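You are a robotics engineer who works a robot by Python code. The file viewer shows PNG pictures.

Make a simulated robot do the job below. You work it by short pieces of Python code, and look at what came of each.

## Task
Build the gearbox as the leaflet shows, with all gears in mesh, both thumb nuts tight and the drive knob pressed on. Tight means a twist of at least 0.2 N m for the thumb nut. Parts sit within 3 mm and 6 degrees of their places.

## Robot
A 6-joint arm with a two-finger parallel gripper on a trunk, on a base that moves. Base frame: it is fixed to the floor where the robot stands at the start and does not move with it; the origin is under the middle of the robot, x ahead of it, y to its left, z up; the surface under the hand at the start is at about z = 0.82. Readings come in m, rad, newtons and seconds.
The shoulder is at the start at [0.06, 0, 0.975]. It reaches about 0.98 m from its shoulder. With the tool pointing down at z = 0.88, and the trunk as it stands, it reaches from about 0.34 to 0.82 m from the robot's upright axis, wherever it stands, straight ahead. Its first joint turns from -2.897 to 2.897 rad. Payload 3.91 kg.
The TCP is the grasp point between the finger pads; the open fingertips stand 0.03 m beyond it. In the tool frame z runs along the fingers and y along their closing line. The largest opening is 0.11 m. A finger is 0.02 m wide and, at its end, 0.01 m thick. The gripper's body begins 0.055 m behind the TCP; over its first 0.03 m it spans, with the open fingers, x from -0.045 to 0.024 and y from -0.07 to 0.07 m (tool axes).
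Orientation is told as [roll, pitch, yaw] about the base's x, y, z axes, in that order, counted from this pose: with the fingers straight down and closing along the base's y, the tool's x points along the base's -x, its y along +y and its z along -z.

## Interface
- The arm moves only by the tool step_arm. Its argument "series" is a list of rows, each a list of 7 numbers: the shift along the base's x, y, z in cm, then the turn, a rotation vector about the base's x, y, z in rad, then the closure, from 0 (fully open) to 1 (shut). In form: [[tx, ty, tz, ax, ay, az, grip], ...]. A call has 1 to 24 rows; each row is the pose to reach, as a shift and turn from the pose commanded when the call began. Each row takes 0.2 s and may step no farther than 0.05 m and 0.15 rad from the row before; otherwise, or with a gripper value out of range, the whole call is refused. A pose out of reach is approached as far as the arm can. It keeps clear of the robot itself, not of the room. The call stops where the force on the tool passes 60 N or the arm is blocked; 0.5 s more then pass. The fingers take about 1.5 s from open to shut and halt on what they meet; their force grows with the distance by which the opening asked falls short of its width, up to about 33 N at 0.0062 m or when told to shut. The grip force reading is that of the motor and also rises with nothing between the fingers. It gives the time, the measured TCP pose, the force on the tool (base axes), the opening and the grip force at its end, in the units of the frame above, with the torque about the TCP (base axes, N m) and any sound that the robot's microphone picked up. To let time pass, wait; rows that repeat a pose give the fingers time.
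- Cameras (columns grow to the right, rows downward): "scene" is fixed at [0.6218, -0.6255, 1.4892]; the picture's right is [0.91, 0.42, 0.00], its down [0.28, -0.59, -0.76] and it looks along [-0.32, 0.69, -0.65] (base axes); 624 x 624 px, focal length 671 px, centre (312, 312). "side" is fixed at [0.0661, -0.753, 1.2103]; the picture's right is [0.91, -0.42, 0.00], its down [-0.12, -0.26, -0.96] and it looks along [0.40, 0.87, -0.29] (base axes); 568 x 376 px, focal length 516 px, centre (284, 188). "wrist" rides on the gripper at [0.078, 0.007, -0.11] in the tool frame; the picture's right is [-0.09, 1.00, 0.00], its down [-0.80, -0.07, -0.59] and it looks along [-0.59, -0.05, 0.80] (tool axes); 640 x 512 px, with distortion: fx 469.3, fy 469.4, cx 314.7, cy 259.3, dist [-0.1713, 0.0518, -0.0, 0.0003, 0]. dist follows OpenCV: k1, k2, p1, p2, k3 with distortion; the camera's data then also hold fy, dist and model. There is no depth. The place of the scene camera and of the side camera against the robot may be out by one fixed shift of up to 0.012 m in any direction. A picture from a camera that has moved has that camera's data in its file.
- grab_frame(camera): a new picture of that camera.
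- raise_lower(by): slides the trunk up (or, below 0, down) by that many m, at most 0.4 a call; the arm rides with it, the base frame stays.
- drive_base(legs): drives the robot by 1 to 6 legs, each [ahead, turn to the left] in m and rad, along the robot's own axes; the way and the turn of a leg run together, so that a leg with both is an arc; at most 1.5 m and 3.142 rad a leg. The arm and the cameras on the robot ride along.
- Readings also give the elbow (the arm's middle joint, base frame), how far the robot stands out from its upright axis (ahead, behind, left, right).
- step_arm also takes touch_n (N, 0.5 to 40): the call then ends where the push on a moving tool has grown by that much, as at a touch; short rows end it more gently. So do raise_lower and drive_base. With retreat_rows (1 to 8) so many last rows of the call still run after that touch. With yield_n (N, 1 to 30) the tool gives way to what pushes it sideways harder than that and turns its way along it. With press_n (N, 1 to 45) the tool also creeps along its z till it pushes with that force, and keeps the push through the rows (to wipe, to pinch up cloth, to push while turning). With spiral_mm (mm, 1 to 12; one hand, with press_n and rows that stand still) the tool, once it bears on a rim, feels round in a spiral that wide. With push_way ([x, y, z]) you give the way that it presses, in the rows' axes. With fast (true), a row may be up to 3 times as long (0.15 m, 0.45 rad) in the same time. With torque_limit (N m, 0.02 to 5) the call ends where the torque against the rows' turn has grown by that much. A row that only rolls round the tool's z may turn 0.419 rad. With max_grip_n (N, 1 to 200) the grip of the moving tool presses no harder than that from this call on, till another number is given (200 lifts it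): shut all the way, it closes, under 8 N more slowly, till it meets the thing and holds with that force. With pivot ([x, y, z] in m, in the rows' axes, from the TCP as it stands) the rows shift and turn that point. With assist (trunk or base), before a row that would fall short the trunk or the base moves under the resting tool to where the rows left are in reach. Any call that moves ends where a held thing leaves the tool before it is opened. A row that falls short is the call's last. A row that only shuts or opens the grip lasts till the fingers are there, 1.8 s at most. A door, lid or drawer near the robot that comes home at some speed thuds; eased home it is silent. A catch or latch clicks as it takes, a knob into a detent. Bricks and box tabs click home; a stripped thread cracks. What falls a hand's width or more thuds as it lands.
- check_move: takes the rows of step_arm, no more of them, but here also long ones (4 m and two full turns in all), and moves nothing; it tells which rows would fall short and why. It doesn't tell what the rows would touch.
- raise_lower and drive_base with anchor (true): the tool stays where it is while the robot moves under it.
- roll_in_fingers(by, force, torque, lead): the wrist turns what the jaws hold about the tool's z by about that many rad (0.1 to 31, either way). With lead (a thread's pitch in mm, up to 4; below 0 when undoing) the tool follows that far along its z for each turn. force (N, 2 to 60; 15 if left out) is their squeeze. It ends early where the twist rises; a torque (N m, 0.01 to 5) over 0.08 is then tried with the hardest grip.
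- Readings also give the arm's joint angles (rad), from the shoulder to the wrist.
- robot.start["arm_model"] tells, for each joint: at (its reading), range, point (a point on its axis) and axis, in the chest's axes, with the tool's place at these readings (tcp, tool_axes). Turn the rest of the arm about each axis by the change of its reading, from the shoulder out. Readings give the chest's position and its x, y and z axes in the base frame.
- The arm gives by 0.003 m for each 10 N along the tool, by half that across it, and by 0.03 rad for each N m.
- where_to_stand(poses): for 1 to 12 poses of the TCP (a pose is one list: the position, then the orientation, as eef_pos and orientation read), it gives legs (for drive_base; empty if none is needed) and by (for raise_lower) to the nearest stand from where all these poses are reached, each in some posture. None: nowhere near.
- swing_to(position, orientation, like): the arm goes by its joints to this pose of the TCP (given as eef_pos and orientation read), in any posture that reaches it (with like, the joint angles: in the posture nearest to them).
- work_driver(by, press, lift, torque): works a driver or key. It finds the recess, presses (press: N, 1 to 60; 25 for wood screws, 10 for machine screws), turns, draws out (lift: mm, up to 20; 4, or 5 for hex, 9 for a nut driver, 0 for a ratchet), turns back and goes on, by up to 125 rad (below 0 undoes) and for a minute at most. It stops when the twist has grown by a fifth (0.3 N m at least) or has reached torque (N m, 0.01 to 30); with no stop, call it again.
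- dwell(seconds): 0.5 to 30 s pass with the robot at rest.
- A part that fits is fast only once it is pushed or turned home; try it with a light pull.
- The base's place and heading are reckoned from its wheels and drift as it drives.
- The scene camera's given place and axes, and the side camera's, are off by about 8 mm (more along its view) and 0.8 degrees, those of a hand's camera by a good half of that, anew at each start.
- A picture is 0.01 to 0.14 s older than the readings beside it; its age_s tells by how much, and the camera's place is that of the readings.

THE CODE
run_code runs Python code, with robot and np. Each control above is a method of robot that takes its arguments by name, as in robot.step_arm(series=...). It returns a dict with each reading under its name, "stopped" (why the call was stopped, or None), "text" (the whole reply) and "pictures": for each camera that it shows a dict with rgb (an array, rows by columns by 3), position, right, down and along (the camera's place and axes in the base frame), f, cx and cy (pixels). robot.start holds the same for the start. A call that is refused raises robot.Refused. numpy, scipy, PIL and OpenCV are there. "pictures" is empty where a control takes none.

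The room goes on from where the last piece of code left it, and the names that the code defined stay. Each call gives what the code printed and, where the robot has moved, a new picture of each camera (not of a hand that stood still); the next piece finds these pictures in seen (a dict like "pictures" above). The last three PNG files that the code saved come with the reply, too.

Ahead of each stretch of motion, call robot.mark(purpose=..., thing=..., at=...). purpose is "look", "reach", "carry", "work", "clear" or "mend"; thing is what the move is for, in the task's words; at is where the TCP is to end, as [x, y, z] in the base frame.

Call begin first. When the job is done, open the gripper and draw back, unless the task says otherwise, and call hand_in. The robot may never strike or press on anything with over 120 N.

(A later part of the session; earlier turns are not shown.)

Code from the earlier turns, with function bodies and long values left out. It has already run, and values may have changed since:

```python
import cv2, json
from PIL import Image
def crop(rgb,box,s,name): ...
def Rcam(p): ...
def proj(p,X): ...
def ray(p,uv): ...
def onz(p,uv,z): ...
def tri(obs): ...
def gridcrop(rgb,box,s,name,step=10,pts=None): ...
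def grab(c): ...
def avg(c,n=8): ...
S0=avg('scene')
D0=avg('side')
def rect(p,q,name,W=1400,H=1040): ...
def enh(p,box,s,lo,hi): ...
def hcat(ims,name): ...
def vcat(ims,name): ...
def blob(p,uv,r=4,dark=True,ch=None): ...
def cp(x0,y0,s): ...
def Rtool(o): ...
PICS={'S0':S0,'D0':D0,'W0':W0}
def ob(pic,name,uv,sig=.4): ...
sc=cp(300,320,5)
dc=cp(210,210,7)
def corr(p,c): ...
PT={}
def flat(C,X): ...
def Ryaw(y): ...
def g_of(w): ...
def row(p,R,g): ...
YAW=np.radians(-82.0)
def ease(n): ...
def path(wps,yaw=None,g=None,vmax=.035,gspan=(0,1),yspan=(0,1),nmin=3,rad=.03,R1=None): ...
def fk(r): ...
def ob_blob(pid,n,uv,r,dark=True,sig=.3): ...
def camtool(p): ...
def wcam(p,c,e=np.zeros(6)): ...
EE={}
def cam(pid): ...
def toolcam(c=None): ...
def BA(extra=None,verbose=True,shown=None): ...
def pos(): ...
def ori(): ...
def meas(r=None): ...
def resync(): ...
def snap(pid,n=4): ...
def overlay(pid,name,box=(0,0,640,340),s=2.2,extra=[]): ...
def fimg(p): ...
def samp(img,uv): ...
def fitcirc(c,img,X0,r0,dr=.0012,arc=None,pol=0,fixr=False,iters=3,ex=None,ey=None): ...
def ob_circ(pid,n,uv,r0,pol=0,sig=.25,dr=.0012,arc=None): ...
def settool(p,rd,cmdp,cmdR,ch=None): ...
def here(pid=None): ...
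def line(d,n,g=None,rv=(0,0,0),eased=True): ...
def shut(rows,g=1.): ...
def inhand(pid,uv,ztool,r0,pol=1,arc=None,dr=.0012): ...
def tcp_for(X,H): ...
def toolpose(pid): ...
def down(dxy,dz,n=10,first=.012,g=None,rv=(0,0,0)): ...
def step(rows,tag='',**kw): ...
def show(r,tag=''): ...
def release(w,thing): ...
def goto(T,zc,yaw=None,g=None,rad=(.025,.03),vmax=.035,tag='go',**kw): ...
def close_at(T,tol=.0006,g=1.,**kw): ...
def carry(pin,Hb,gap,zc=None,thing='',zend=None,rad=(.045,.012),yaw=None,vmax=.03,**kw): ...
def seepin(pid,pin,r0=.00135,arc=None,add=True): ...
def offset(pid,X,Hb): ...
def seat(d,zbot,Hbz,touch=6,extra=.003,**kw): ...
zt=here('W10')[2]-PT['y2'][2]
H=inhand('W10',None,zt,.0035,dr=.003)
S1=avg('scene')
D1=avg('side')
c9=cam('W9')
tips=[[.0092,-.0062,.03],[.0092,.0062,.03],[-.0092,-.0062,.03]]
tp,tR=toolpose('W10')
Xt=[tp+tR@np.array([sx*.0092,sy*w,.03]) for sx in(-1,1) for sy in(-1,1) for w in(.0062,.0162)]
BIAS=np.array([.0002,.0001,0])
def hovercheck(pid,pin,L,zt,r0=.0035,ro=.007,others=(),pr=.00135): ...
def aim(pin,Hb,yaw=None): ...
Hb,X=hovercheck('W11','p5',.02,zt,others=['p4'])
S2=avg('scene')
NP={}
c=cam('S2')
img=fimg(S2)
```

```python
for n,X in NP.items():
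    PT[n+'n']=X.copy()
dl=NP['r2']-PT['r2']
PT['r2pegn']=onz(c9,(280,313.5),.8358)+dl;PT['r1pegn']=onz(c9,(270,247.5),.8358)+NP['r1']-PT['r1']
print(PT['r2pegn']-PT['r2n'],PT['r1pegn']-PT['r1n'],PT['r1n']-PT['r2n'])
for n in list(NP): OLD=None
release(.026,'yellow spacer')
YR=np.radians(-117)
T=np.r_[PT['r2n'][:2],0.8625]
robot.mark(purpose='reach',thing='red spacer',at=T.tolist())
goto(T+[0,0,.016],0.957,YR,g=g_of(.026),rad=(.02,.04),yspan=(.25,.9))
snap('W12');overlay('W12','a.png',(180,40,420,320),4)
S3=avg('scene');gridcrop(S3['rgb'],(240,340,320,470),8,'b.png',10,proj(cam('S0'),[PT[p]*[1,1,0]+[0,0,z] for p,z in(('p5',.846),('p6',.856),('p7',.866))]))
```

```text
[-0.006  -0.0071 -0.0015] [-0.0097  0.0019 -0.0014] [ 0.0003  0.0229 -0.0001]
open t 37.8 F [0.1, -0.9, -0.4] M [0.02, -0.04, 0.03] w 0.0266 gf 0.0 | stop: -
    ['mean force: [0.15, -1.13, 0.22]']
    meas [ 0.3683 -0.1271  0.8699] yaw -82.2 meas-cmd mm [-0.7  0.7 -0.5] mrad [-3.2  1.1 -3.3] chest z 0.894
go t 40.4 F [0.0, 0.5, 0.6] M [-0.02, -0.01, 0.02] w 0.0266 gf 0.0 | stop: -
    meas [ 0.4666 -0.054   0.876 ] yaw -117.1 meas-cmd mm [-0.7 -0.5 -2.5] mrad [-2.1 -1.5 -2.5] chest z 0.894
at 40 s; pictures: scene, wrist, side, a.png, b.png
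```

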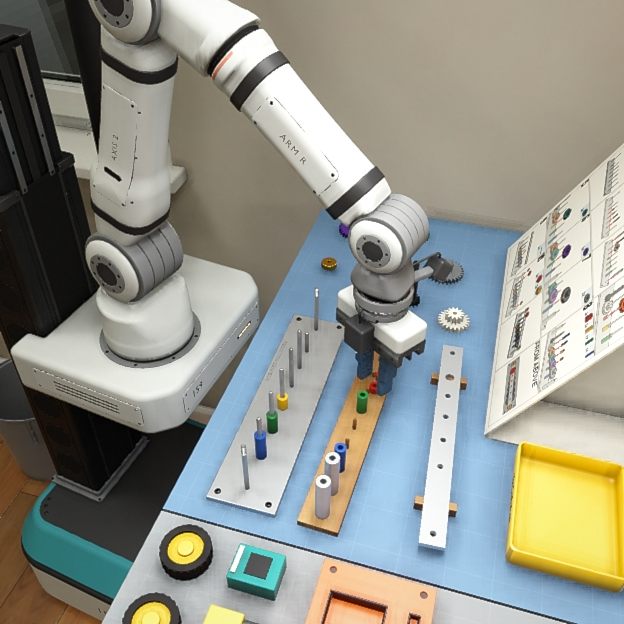

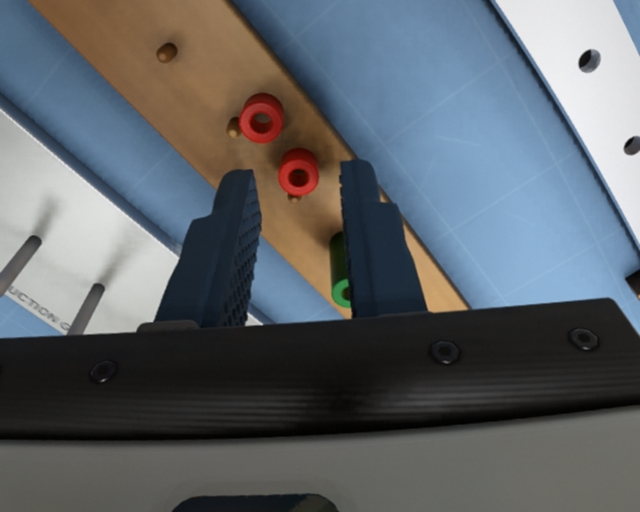

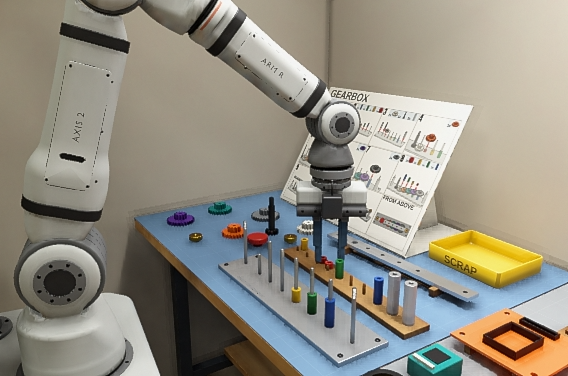

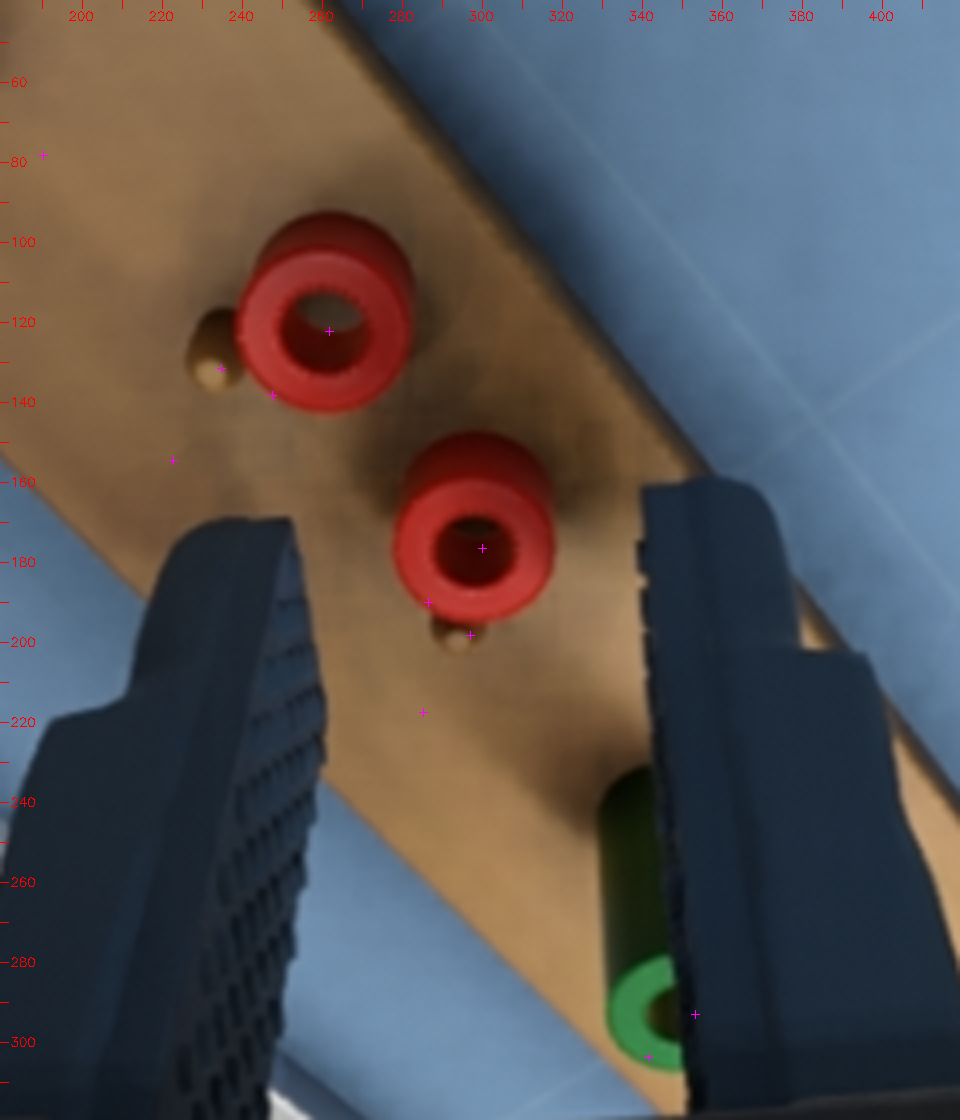

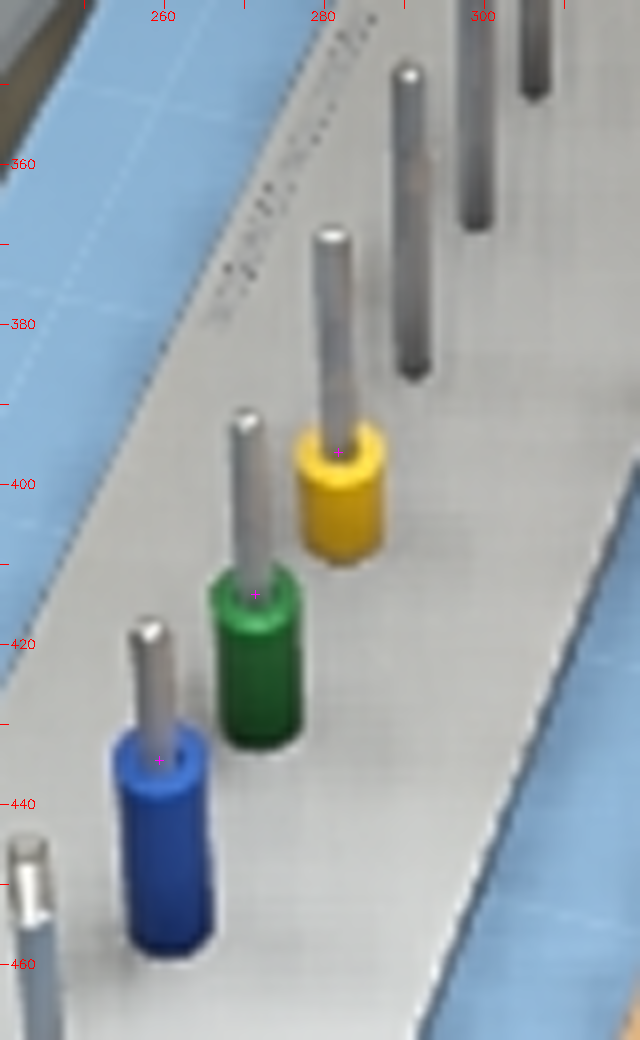

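```python
for n in('r1','r2','g1','b2','s1','s2','y1'): pass
c=cam('W12');img=fimg(PICS['W12'])
for n in('r1n','r2n'):
    X,r_,e=fitcirc(c,img,PT[n],.0035,.0015,None,1);print(n,X,(X-PT[n])*1000,r_,e);PT[n]=X
tp,tR=toolpose('W12')
for n,uv,z in[('r2peg',(293.7,200),.8358),('r1peg',(232,132.5),.8358)]:
    PT[n+'n']=onz(c,uv,z);print(n,tR.T@(PT[n+'n']-PT['r2n']))
print('r1',tR.T@(PT['r1n']-PT['r2n']))
T=np.r_[PT['r2n'][:2],0.8628];d=T-tp;print(d)
r=step(down(d[:2]*.7,-d[2]+.001,3,.005),'down',touch_n=4)
```

```text
r1n [ 0.4673 -0.0304  0.8372] [-0.2889  0.172   0.    ] 0.00373932997356227 3.795154689063417e-05
r2n [ 0.4665 -0.0534  0.8373] [-0.7588  0.0933  0.    ] 0.0035489905136800886 3.966762182903744e-05
r2peg [-0.0094 -0.0027  0.0015]
r1peg [ 0.0179 -0.02    0.0014]
r1 [ 0.0208 -0.0098  0.    ]
[-0.0001  0.0006 -0.0132]
down t 41.5 F [-0.7, 0.3, -0.3] M [0.01, 0.0, 0.0] w 0.0266 gf 0.0 | stop: -
    meas [ 0.4667 -0.0539  0.8633] yaw -117.0 meas-cmd mm [-0.5 -0.9 -0.9] mrad [-2.4 -2.1 -0.5] chest z 0.894
at 41 s; pictures: scene, wrist, side
```

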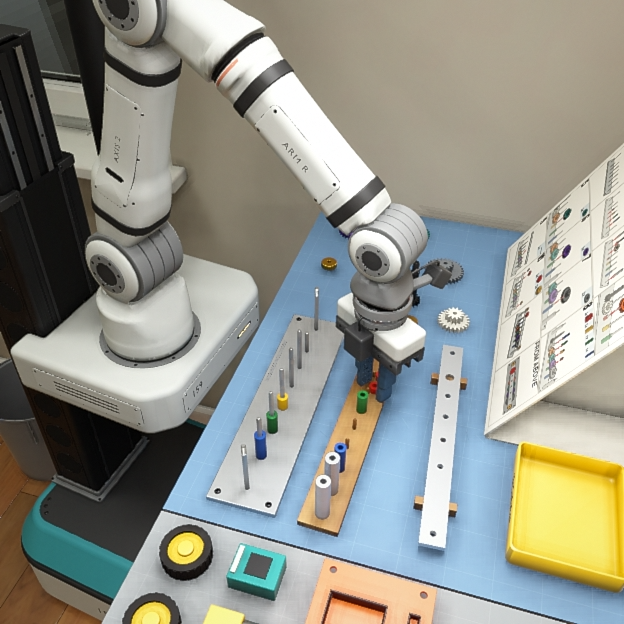

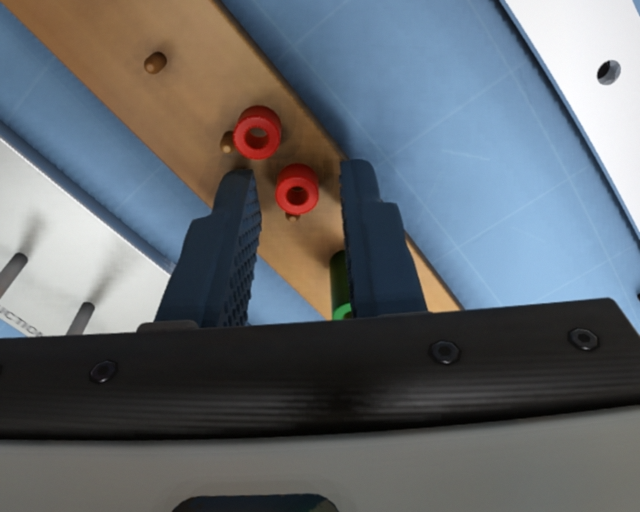

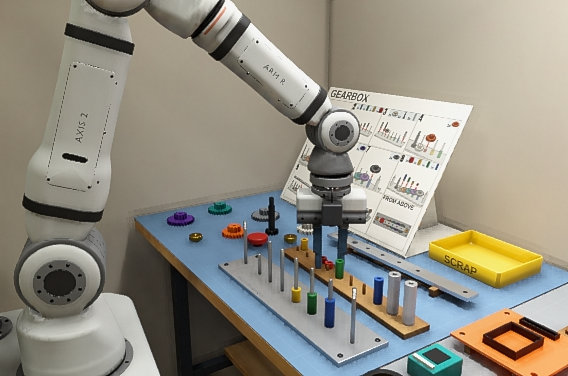

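```python
step([[0,0,0,0,0,0,1.]],'shut')
snap('W13');zt=here('W13')[2]-PT['r2n'][2];H=inhand('W13',None,zt,.0035,dr=.002)
gridcrop(PICS['W13']['rgb'],(220,90,380,260),5,'a.png',10,proj(toolcam(),[H]))
```

```text
shut t 42.2 F [0.1, -0.4, -0.7] M [0.0, 0.03, 0.01] w 0.0124 gf 33.2 | stop: -
    ['mean force: [-0.02, 0.11, 0.16]']
    meas [ 0.4667 -0.0533  0.8634] yaw -117.0 meas-cmd mm [-0.5 -0.2 -0.9] mrad [-2.4 -2.1 -0.5] chest z 0.894
inhand [ 0.26 -0.24 26.1 ] r 3.51 err 0.1
at 42 s; pictures: scene, wrist, side, a.png
```

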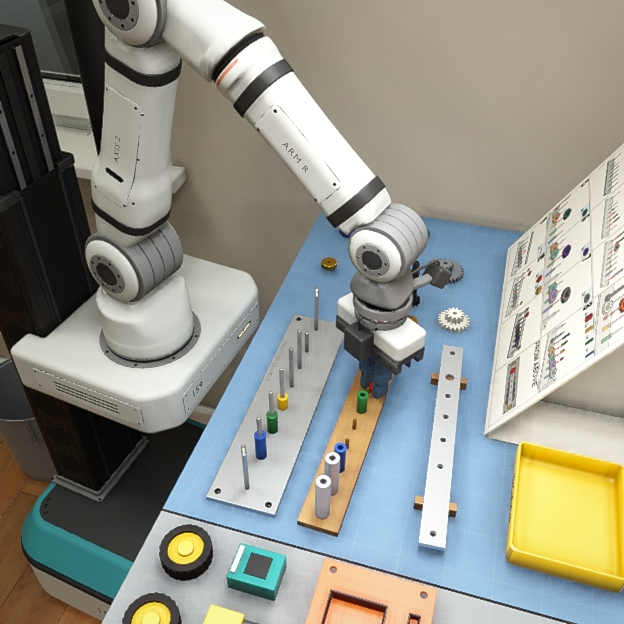

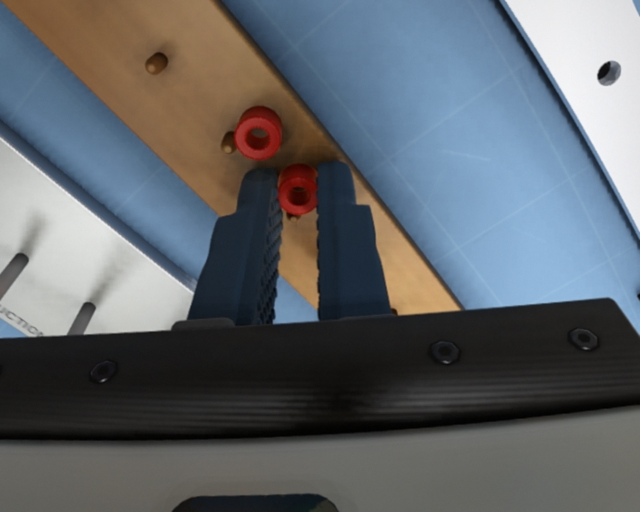

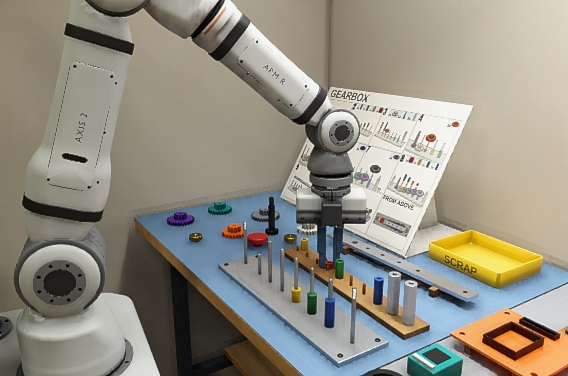

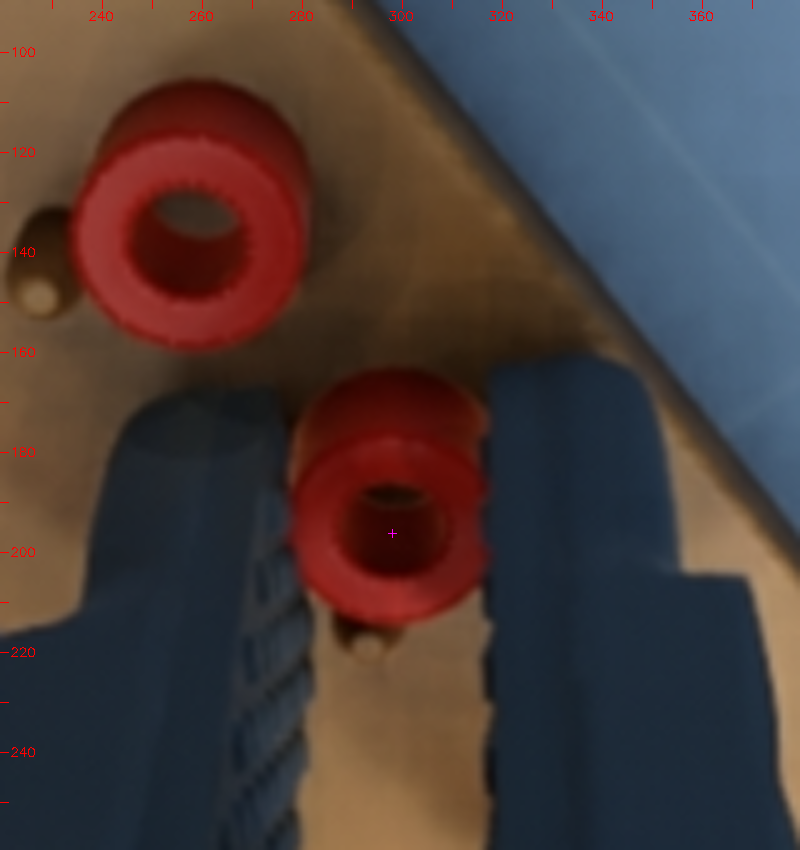

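```python
Hb=H+[0,0,.01]
carry('p4',Hb,.028,thing='red spacer',zend=.826+Hb[2],yspan=(.2,.9))
Hb,X=hovercheck('W14','p4',.01,zt,others=['p3'])
BA(flat,verbose=False);print(PT['p4'],PT['p3'],EE['W14']*1000);d=aim('p4',Hb)
```

```text
carry t 44.7 F [0.6, 0.5, -1.7] M [-0.01, 0.0, 0.03] w 0.0123 gf 33.0 | stop: -
    meas [ 0.3618 -0.0895  0.9604] yaw -81.9 meas-cmd mm [-2.1  0.9  0.3] mrad [0.4 0.3 1.8] chest z 0.894
inhand [ 0.32 -0.22 26.1 ] r 3.58 err 0.06
inhand [ 0.33 -0.3  36.1 ] r 6.82 err 0.02
p4 seen-model mm [-0.31  0.49  0.  ] r 1.33 err 0.03
p3 seen-model mm [-0.34  0.44  0.  ] r 1.27 err 0.03
part-pin mm [-1.58  0.25 28.07]
[ 0.3635 -0.09    0.8959] [ 0.3587 -0.0545  0.8959] [ 0.2532 -0.2784  0.0971 -0.1517 -0.143  -0.0496]
cmd-want mm [0.14 0.09]
at 45 s; pictures: scene, wrist, side, a.png
```

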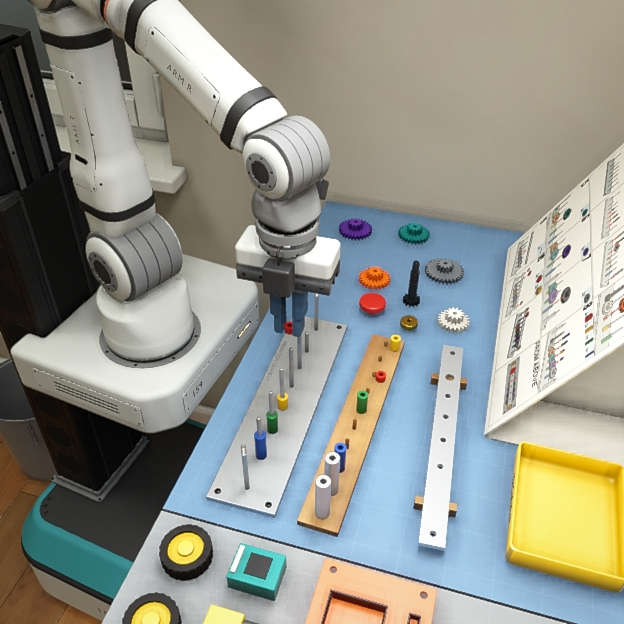

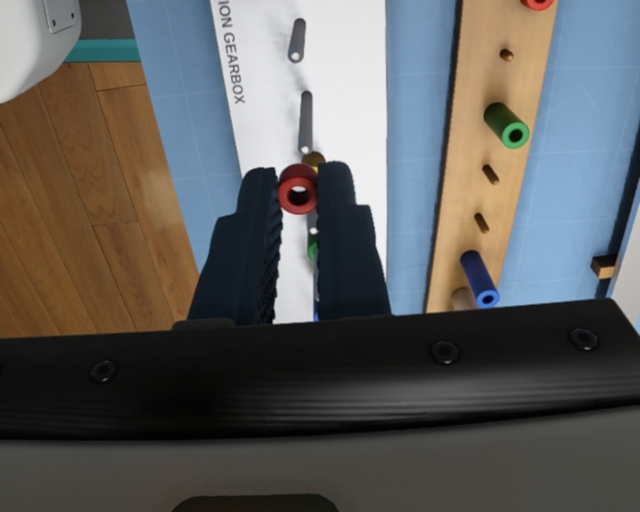

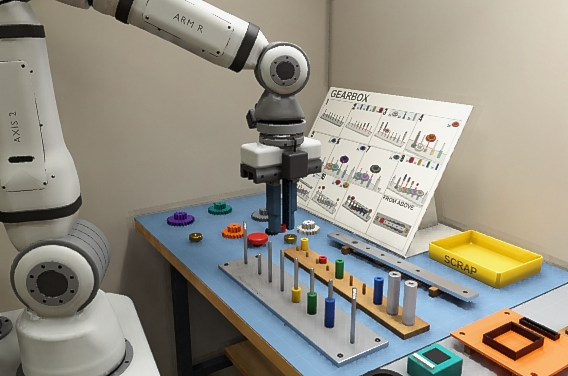

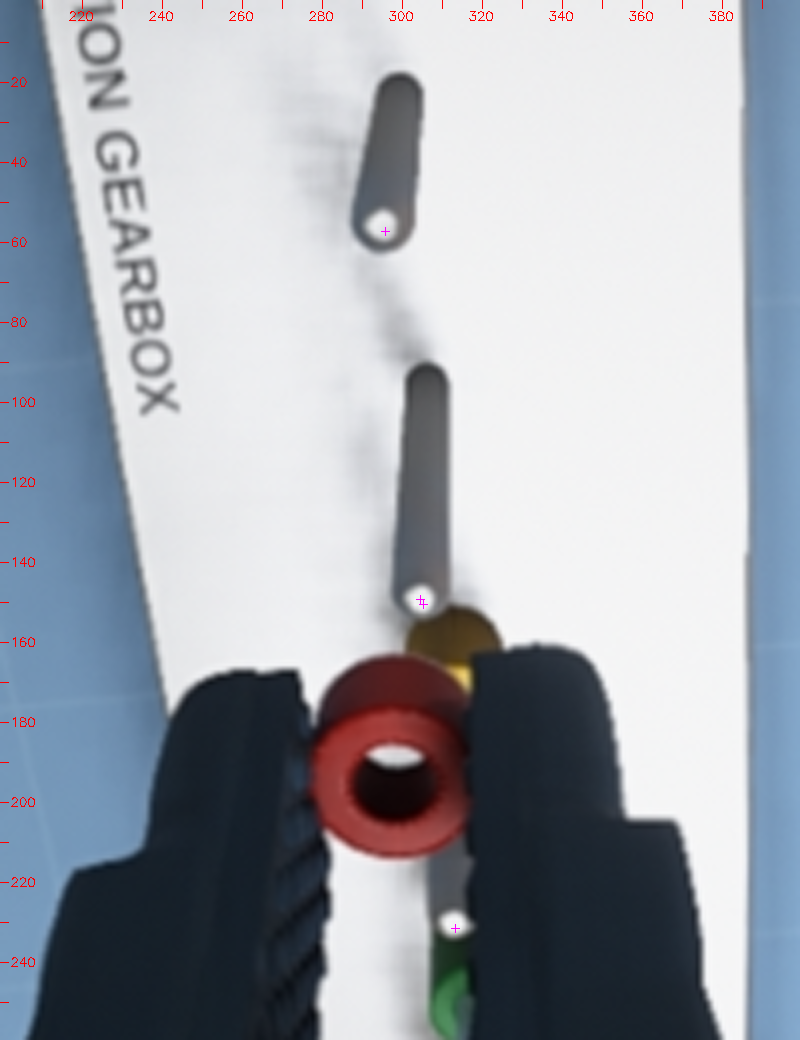

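```python
seat([-.0005,.0001],.826,Hb[2],extra=.002)
S4=avg('scene');D4=avg('side');PICS['S4']=S4;PICS['D4']=D4
gridcrop(S0['rgb'],(310,205,490,345),7,'a.png',10)
gridcrop(D0['rgb'],(160,190,330,255),8,'b.png',10)
```

```text
down t 49.5 F [-0.2, 0.2, 0.4] M [-0.01, -0.01, 0.01] w 0.0123 gf 33.1 | stop: stopped in row 12: the force on the tool changed by as much as was asked; the commanded pose now lies on the row's line, as far along as the tool got
    meas [ 0.3636 -0.0902  0.8619] yaw -82.0 meas-cmd mm [-0.7  0.2  0. ] mrad [0.4 0.3 0.1] chest z 0.894
bottom above seat mm -0.2
at 50 s; pictures: scene, wrist, side, a.png, b.png
```

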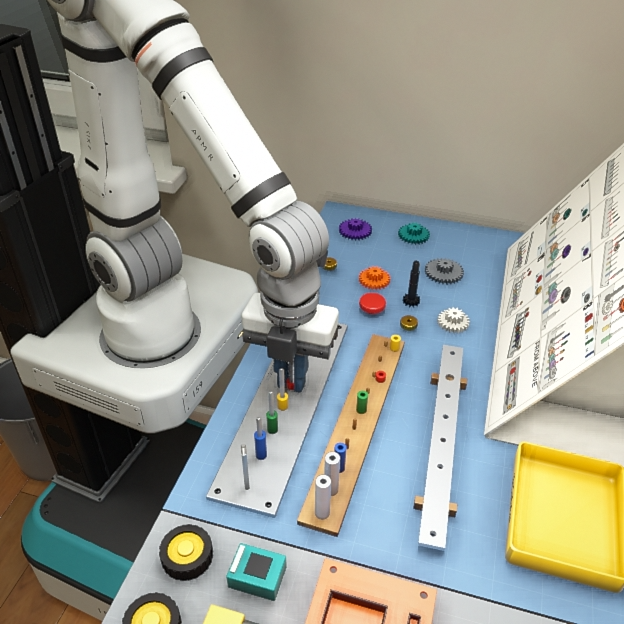

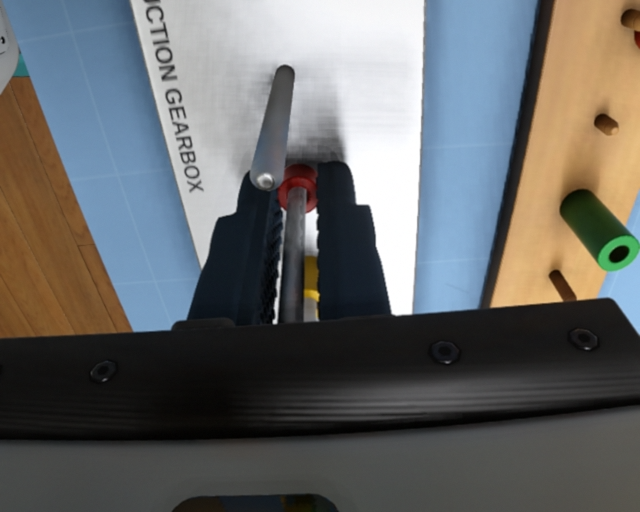

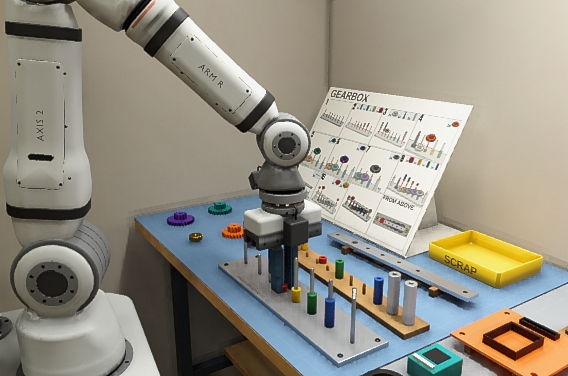

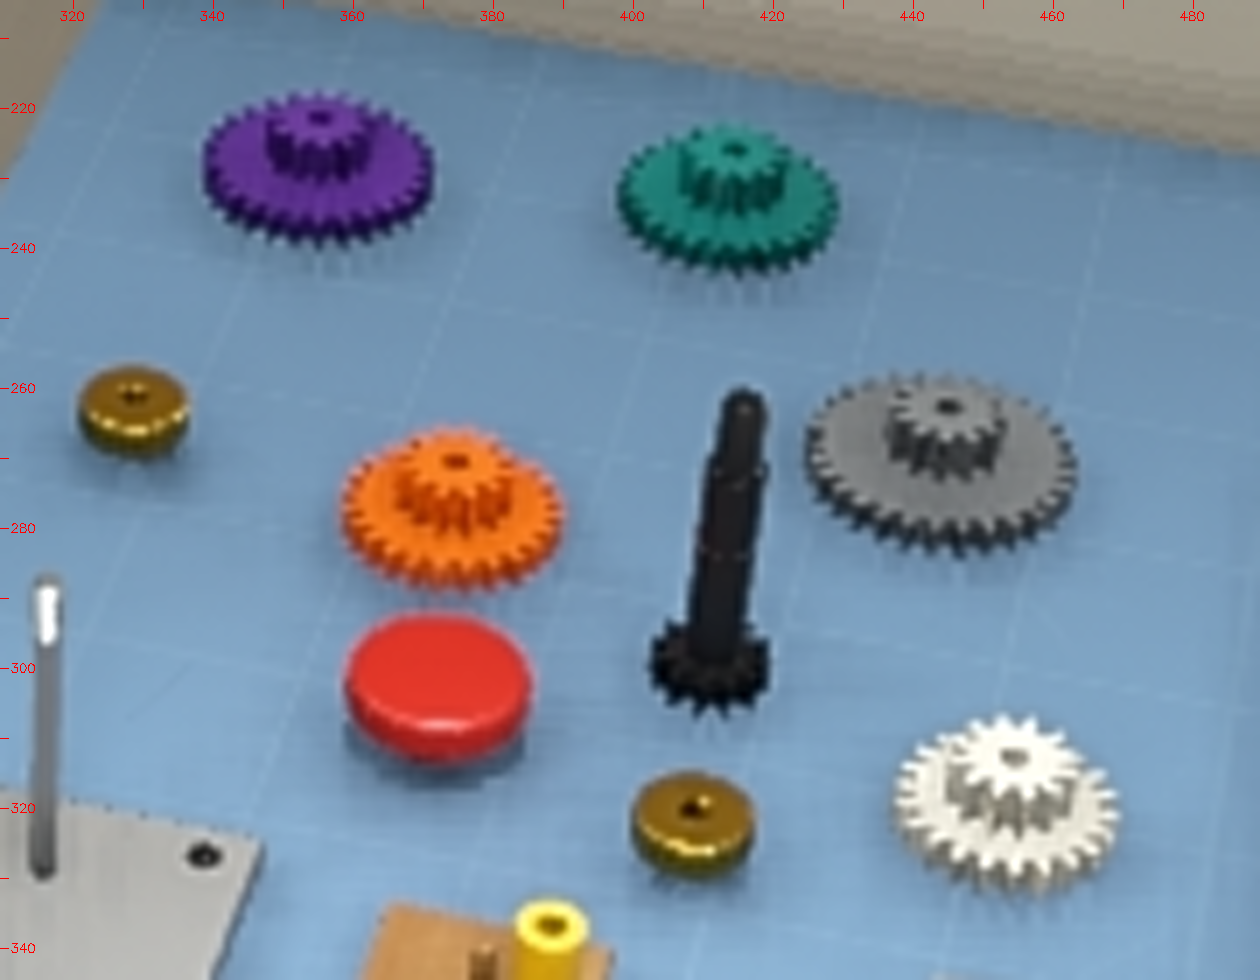

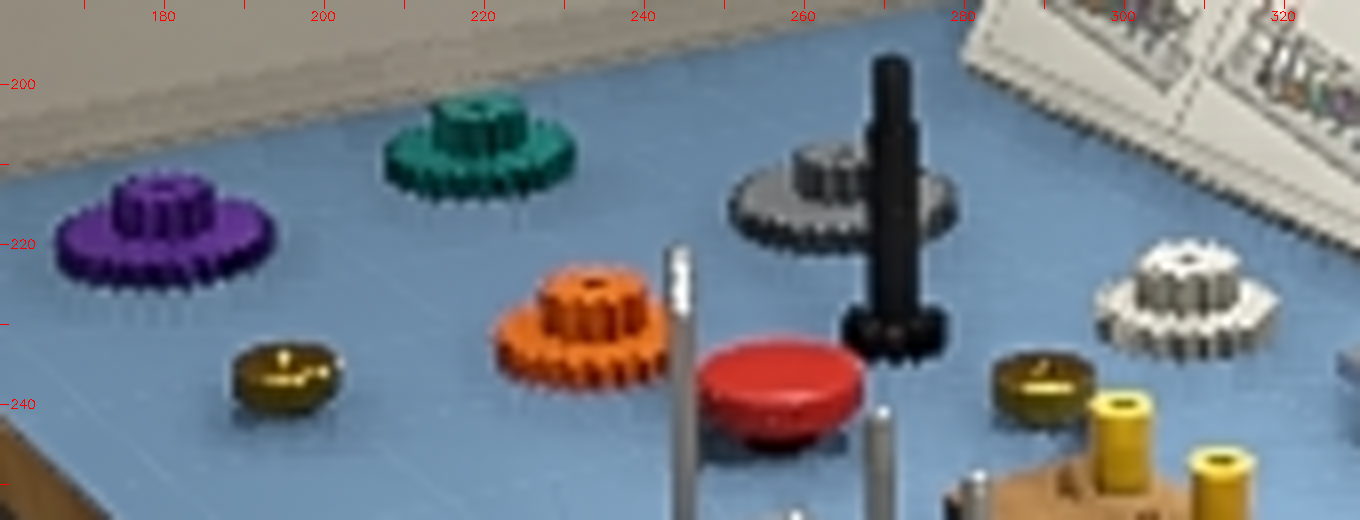

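```python
sa=cp(310,205,7);db=cp(160,190,8)
for n,a,b in [('purple',(320,118),(163,186)),('teal',(735,149),(480,107)),('orange',(456,461),(594,284)),('white',(1014,757),(1189,260)),('nutA',(133,397),(286,357)),('nutB',(694,809),(1044,367)),('knob',(439,667),(781,363)),('shaft',(745,405),(891,61))]:
    X,e=tri([(cam('S0'),sa(*a)),(cam('D0'),db(*b))]);PT[n]=X;print(n,X,e)
    if n in('purple','teal','orange','white'): ob('S0',n,sa(*a));ob('D0',n,db(*b))
PT['grey']=onz(cam('S0'),sa(949,407),.8385);ob('S0','grey',sa(949,407));print('grey',PT['grey'])
print('shaft base',onz(cam('S0'),sa(710,660),.827))
BL=tri([(cam('S0'),(508,247.5)),(cam('D0'),(279.7,197))])[0];BR=tri([(cam('S0'),(485,435)),(cam('D0'),(405,257.5))])[0]
ex=(BR-BL)/np.linalg.norm(BR-BL)
def onplane(c,uv,X0,n):
    d=ray(c,uv);o=np.array(c['position']);return o+d*np.dot(X0-o,n)/np.dot(d,n)
TR=onplane(cam('D0'),(473.5,105),BR,ex);TL=onplane(cam('D0'),(330,86.5),BL,ex);print(BL,BR,TL,TR)
nL=np.cross(ex,TR-BR);nL/=np.linalg.norm(nL);nL*=-np.sign(nL[0]);print(nL)
def leafgap(T,yaw):
    R=Rtool([0,0,yaw]);pts=[[x,y,z] for x in(-.06,.03) for y in(-.075,.075) for z in(-.055,-.12)]+[[.1,y,z] for y in(-.02,.035) for z in(-.09,-.14)]
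    return min(np.dot(np.array(T)+R@np.array(q)-BR,nL) for q in pts)
for y in(-82,-60,-45,0): print(y,leafgap([*PT['white'][:2],.863],np.radians(y)))
```

```text
purple [0.3018 0.3003 0.8371] [array([0. , 0.1]), array([-0.1, -0. ])]
teal [0.4008 0.3314 0.8362] [array([0.1, 0.3]), array([-0.2, -0.2])]
orange [0.3818 0.1814 0.837 ] [array([0. , 0.1]), array([-0.1, -0. ])]
white [0.5252 0.1335 0.837 ] [array([0.1, 0.3]), array([-0.2, -0.2])]
nutA [0.302  0.1807 0.8311] [array([-0., -0.]), array([-0.,  0.])]
nutB [0.4668 0.0967 0.8309] [array([0. , 0.1]), array([-0.1,  0. ])]
knob [0.4038 0.1105 0.8376] [array([-0., -0.]), array([-0. ,  0.1])]
shaft [0.4525 0.1547 0.8936] [array([-0. , -0.2]), array([0. , 0.1])]
grey [0.4789 0.2469 0.8385]
shaft base [0.4536 0.1499 0.827 ]
[0.5618 0.3548 0.8218] [ 0.6197 -0.0613  0.8205] [0.7087 0.3744 1.08  ] [ 0.7667 -0.0417  1.0821]
[-0.8615 -0.1215  0.493 ]
-82 0.04056805641655839
-60 0.025786786708509785
-45 0.022304429822479772
0 0.04503111879991214
at 50 s; pictures: none, as the robot has not moved
```

```python
release(.026,'red spacer')
T=np.r_[PT['white'][:2],0.863]
robot.mark(purpose='reach',thing='white gear',at=T.tolist())
goto(T+[0,0,.03],0.96,YAW,g=g_of(.044),rad=(.02,.05),gspan=(.25,.8),vmax=.04)
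snap('W15');overlay('W15','a.png',(180,40,420,320),4)
```

```text
open t 50.3 F [0.5, 0.0, 1.0] M [0.01, -0.01, -0.03] w 0.0262 gf 0.1 | stop: -
    ['mean force: [-0.36, -0.3, 0.08]']
    meas [ 0.3641 -0.0898  0.8614] yaw -81.9 meas-cmd mm [-0.2  0.6 -0.5] mrad [0.4 0.3 1.5] chest z 0.894
go t 53.5 F [0.5, -0.1, -0.4] M [0.0, 0.02, -0.02] w 0.0428 gf 0.2 | stop: -
    meas [0.5253 0.1328 0.8933] yaw -81.9 meas-cmd mm [ 0.1 -0.6  0.3] mrad [ 3.6 -1.   1.5] chest z 0.894
at 54 s; pictures: scene, wrist, side, a.png
```

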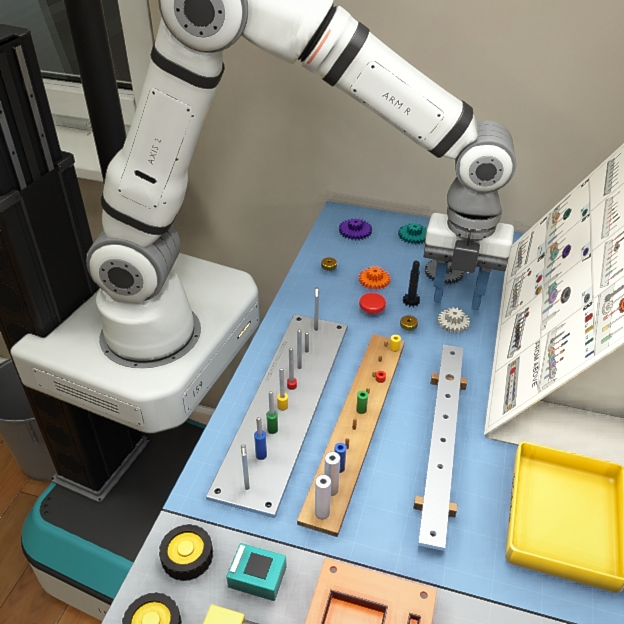

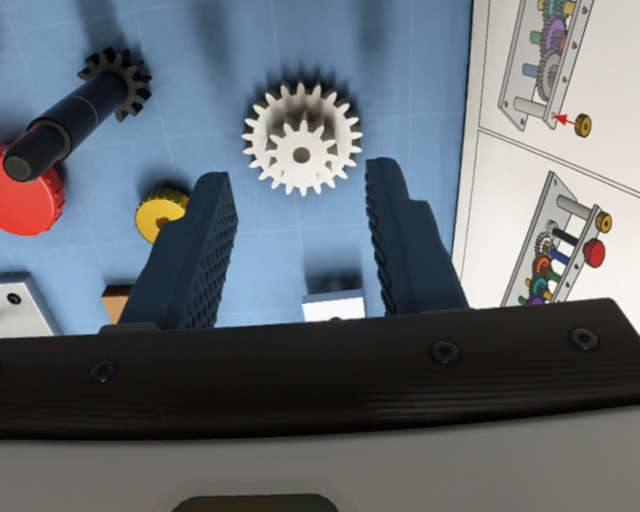

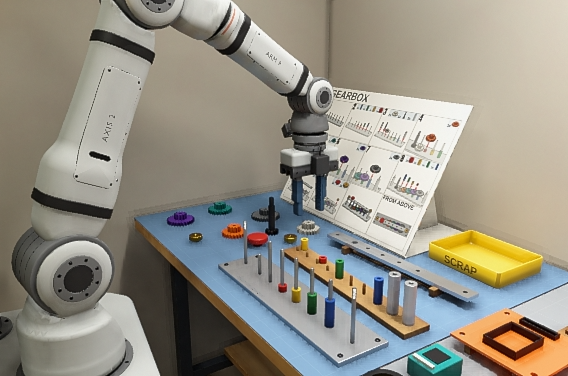

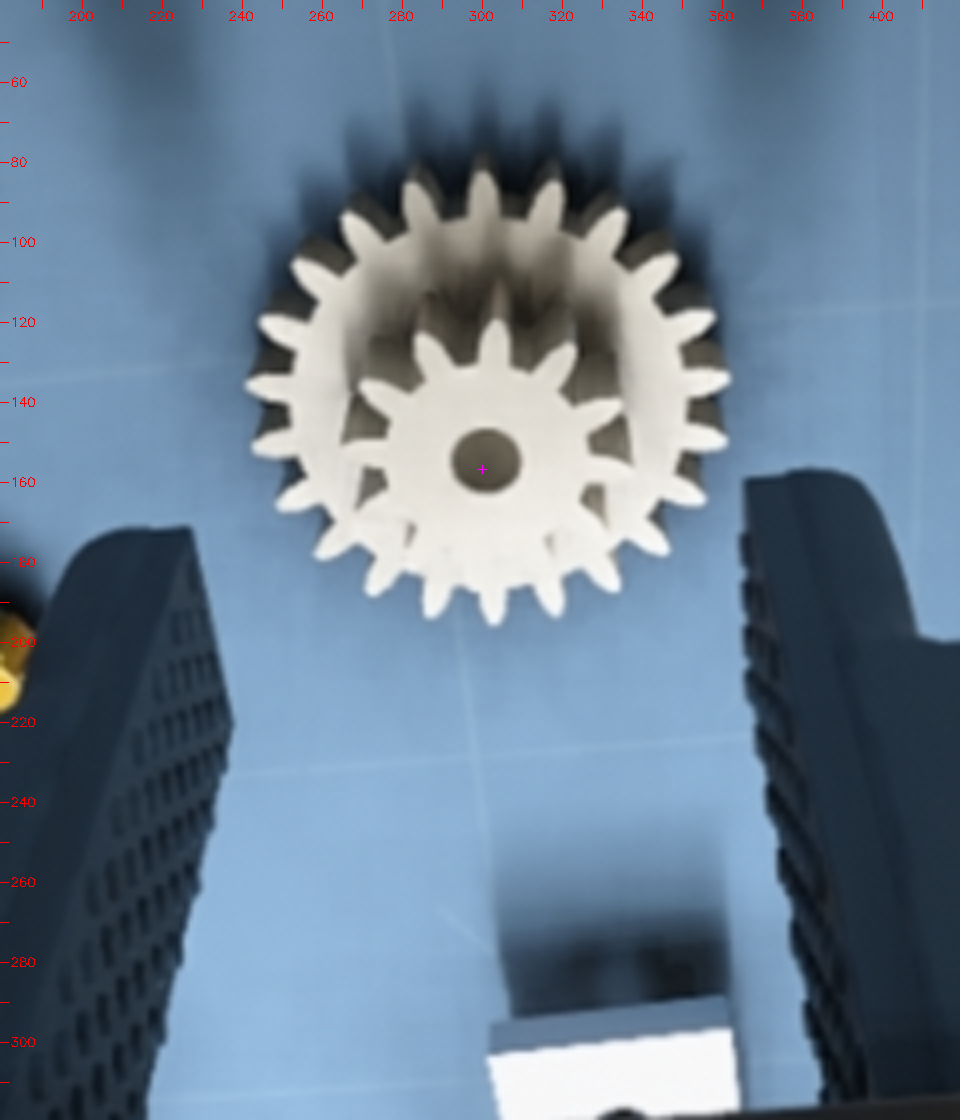

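```python
def topview(c,img,X,half=.035,ppm=12000,ex=(1,0,0),ey=(0,1,0)):
    n=int(half*ppm);a=np.arange(-n,n+1)/ppm;U,V=np.meshgrid(a,-a)
    Q=np.array(X)+U.reshape(-1,1)*np.array(ex)+V.reshape(-1,1)*np.array(ey)
    return np.clip(samp(img,proj(c,Q)),0,255).reshape(len(a),len(a),3).astype(np.uint8)
def phase(c,img,X,N,r,arc=(0,360),score=None):
    """angle (deg, about +z of the frame of c) of a tooth, modulo the pitch"""
    pit=360/N;npit=max(1,int((arc[1]-arc[0])/pit));mid=(arc[0]+arc[1])/2
    th=np.radians(mid+np.linspace(-npit*pit/2,npit*pit/2,npit*24,endpoint=False))
    v=0
    for rr in(r-.0005,r,r+.0005):
        q=samp(img,proj(c,np.array(X)+rr*np.stack([np.cos(th),np.sin(th),0*th],1)));v=v+(q.mean(1) if score is None else score(q))
    z=((v-v.mean())*np.exp(1j*N*th)).mean()
    return (np.degrees(np.angle(z))/N)%pit,abs(z)/(v.std()+1e-9)
def drawteeth(im,N,ph,r,half=.035,ppm=12000,col=(255,0,255)):
    n=int(half*ppm)
    for k in range(N):
        a=np.radians(ph+360*k/N);cv2.circle(im,(int(round(n+r*ppm*np.cos(a))),int(round(n-r*ppm*np.sin(a)))),3,col,-1)
    cv2.drawMarker(im,(n,n),col,cv2.MARKER_CROSS,12,1);return im
ob_circ('W15','white',(301,154.5),.0035,1);ob_circ('W15','sB',(14,298),.0038,1)
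BA(flat,verbose=False);print(PT['white'],EE['W15']*1000)
c=cam('W15');img=fimg(PICS['W15']);G=PT['white']
pp=phase(c,img,G,12,.012,(20,200));print('pinion',pp)
for dz in(.009,.010,.011,.012): print(dz,phase(c,img,G-[0,0,dz],22,.022,(200,360)),phase(c,img,G-[0,0,dz],22,.022,(20,170)),phase(c,img,G-[0,0,dz],22,.022,(-50,50)),phase(c,img,G-[0,0,dz],22,.022,(140,230)))
pw=phase(c,img,G-[0,0,.011],22,.022)
hcat([drawteeth(topview(c,img,G,.03),12,pp[0],.014,.03),drawteeth(topview(c,img,G-[0,0,.011],.03),22,pw[0],.024,.03)],'a.png')
Image.fromarray(cv2.resize(np.ascontiguousarray(np.rot90(PICS['W15']['rgb'][0:310,470:640])),None,fx=4,fy=4,interpolation=cv2.INTER_CUBIC)).save('b.png')
gridcrop(PICS['W15']['rgb'],(0,30,210,260),5,'c.png')
```

```text
W15 white uv [301.1 154.8] r 3.25 err 0.02
W15 sB uv [ 13.6 298.4] r 3.9 err 0.07
[0.5254 0.1339 0.8367] [-0.1919 -0.1407  0.3526 -0.3374  0.5605 -0.043 ]
pinion (np.float64(28.180988503994687), np.float64(0.6174511075659167))
0.009 (np.float64(12.34812681664775), np.float64(0.43257873791803)) (np.float64(11.456938641469126), np.float64(0.4523554227314505)) (np.float64(14.514974951612022), np.float64(0.6136451452091535)) (np.float64(8.833470972647948), np.float64(0.6092885996099098))
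0.01 (np.float64(12.031286113852286), np.float64(0.5516401893320876)) (np.float64(11.540904391108537), np.float64(0.5615126397702127)) (np.float64(13.563367565514827), np.float64(0.6251465903994241)) (np.float64(9.843912666632725), np.float64(0.6211808915852841))
0.011 (np.float64(11.828527196819039), np.float64(0.6286070807695981)) (np.float64(11.602302237883796), np.float64(0.6320202320364874)) (np.float64(12.610450895513633), np.float64(0.6311830716990005)) (np.float64(10.824268633228282), np.float64(0.6309306259714))
0.012 (np.float64(11.626149887951652), np.float64(0.6575906440153109)) (np.float64(11.661141586116555), np.float64(0.6584631735426667)) (np.float64(11.63105182109297), np.float64(0.631883921597072)) (np.float64(11.79519237408174), np.float64(0.6389254669297321))
at 54 s; pictures: a.png, b.png, c.png
```

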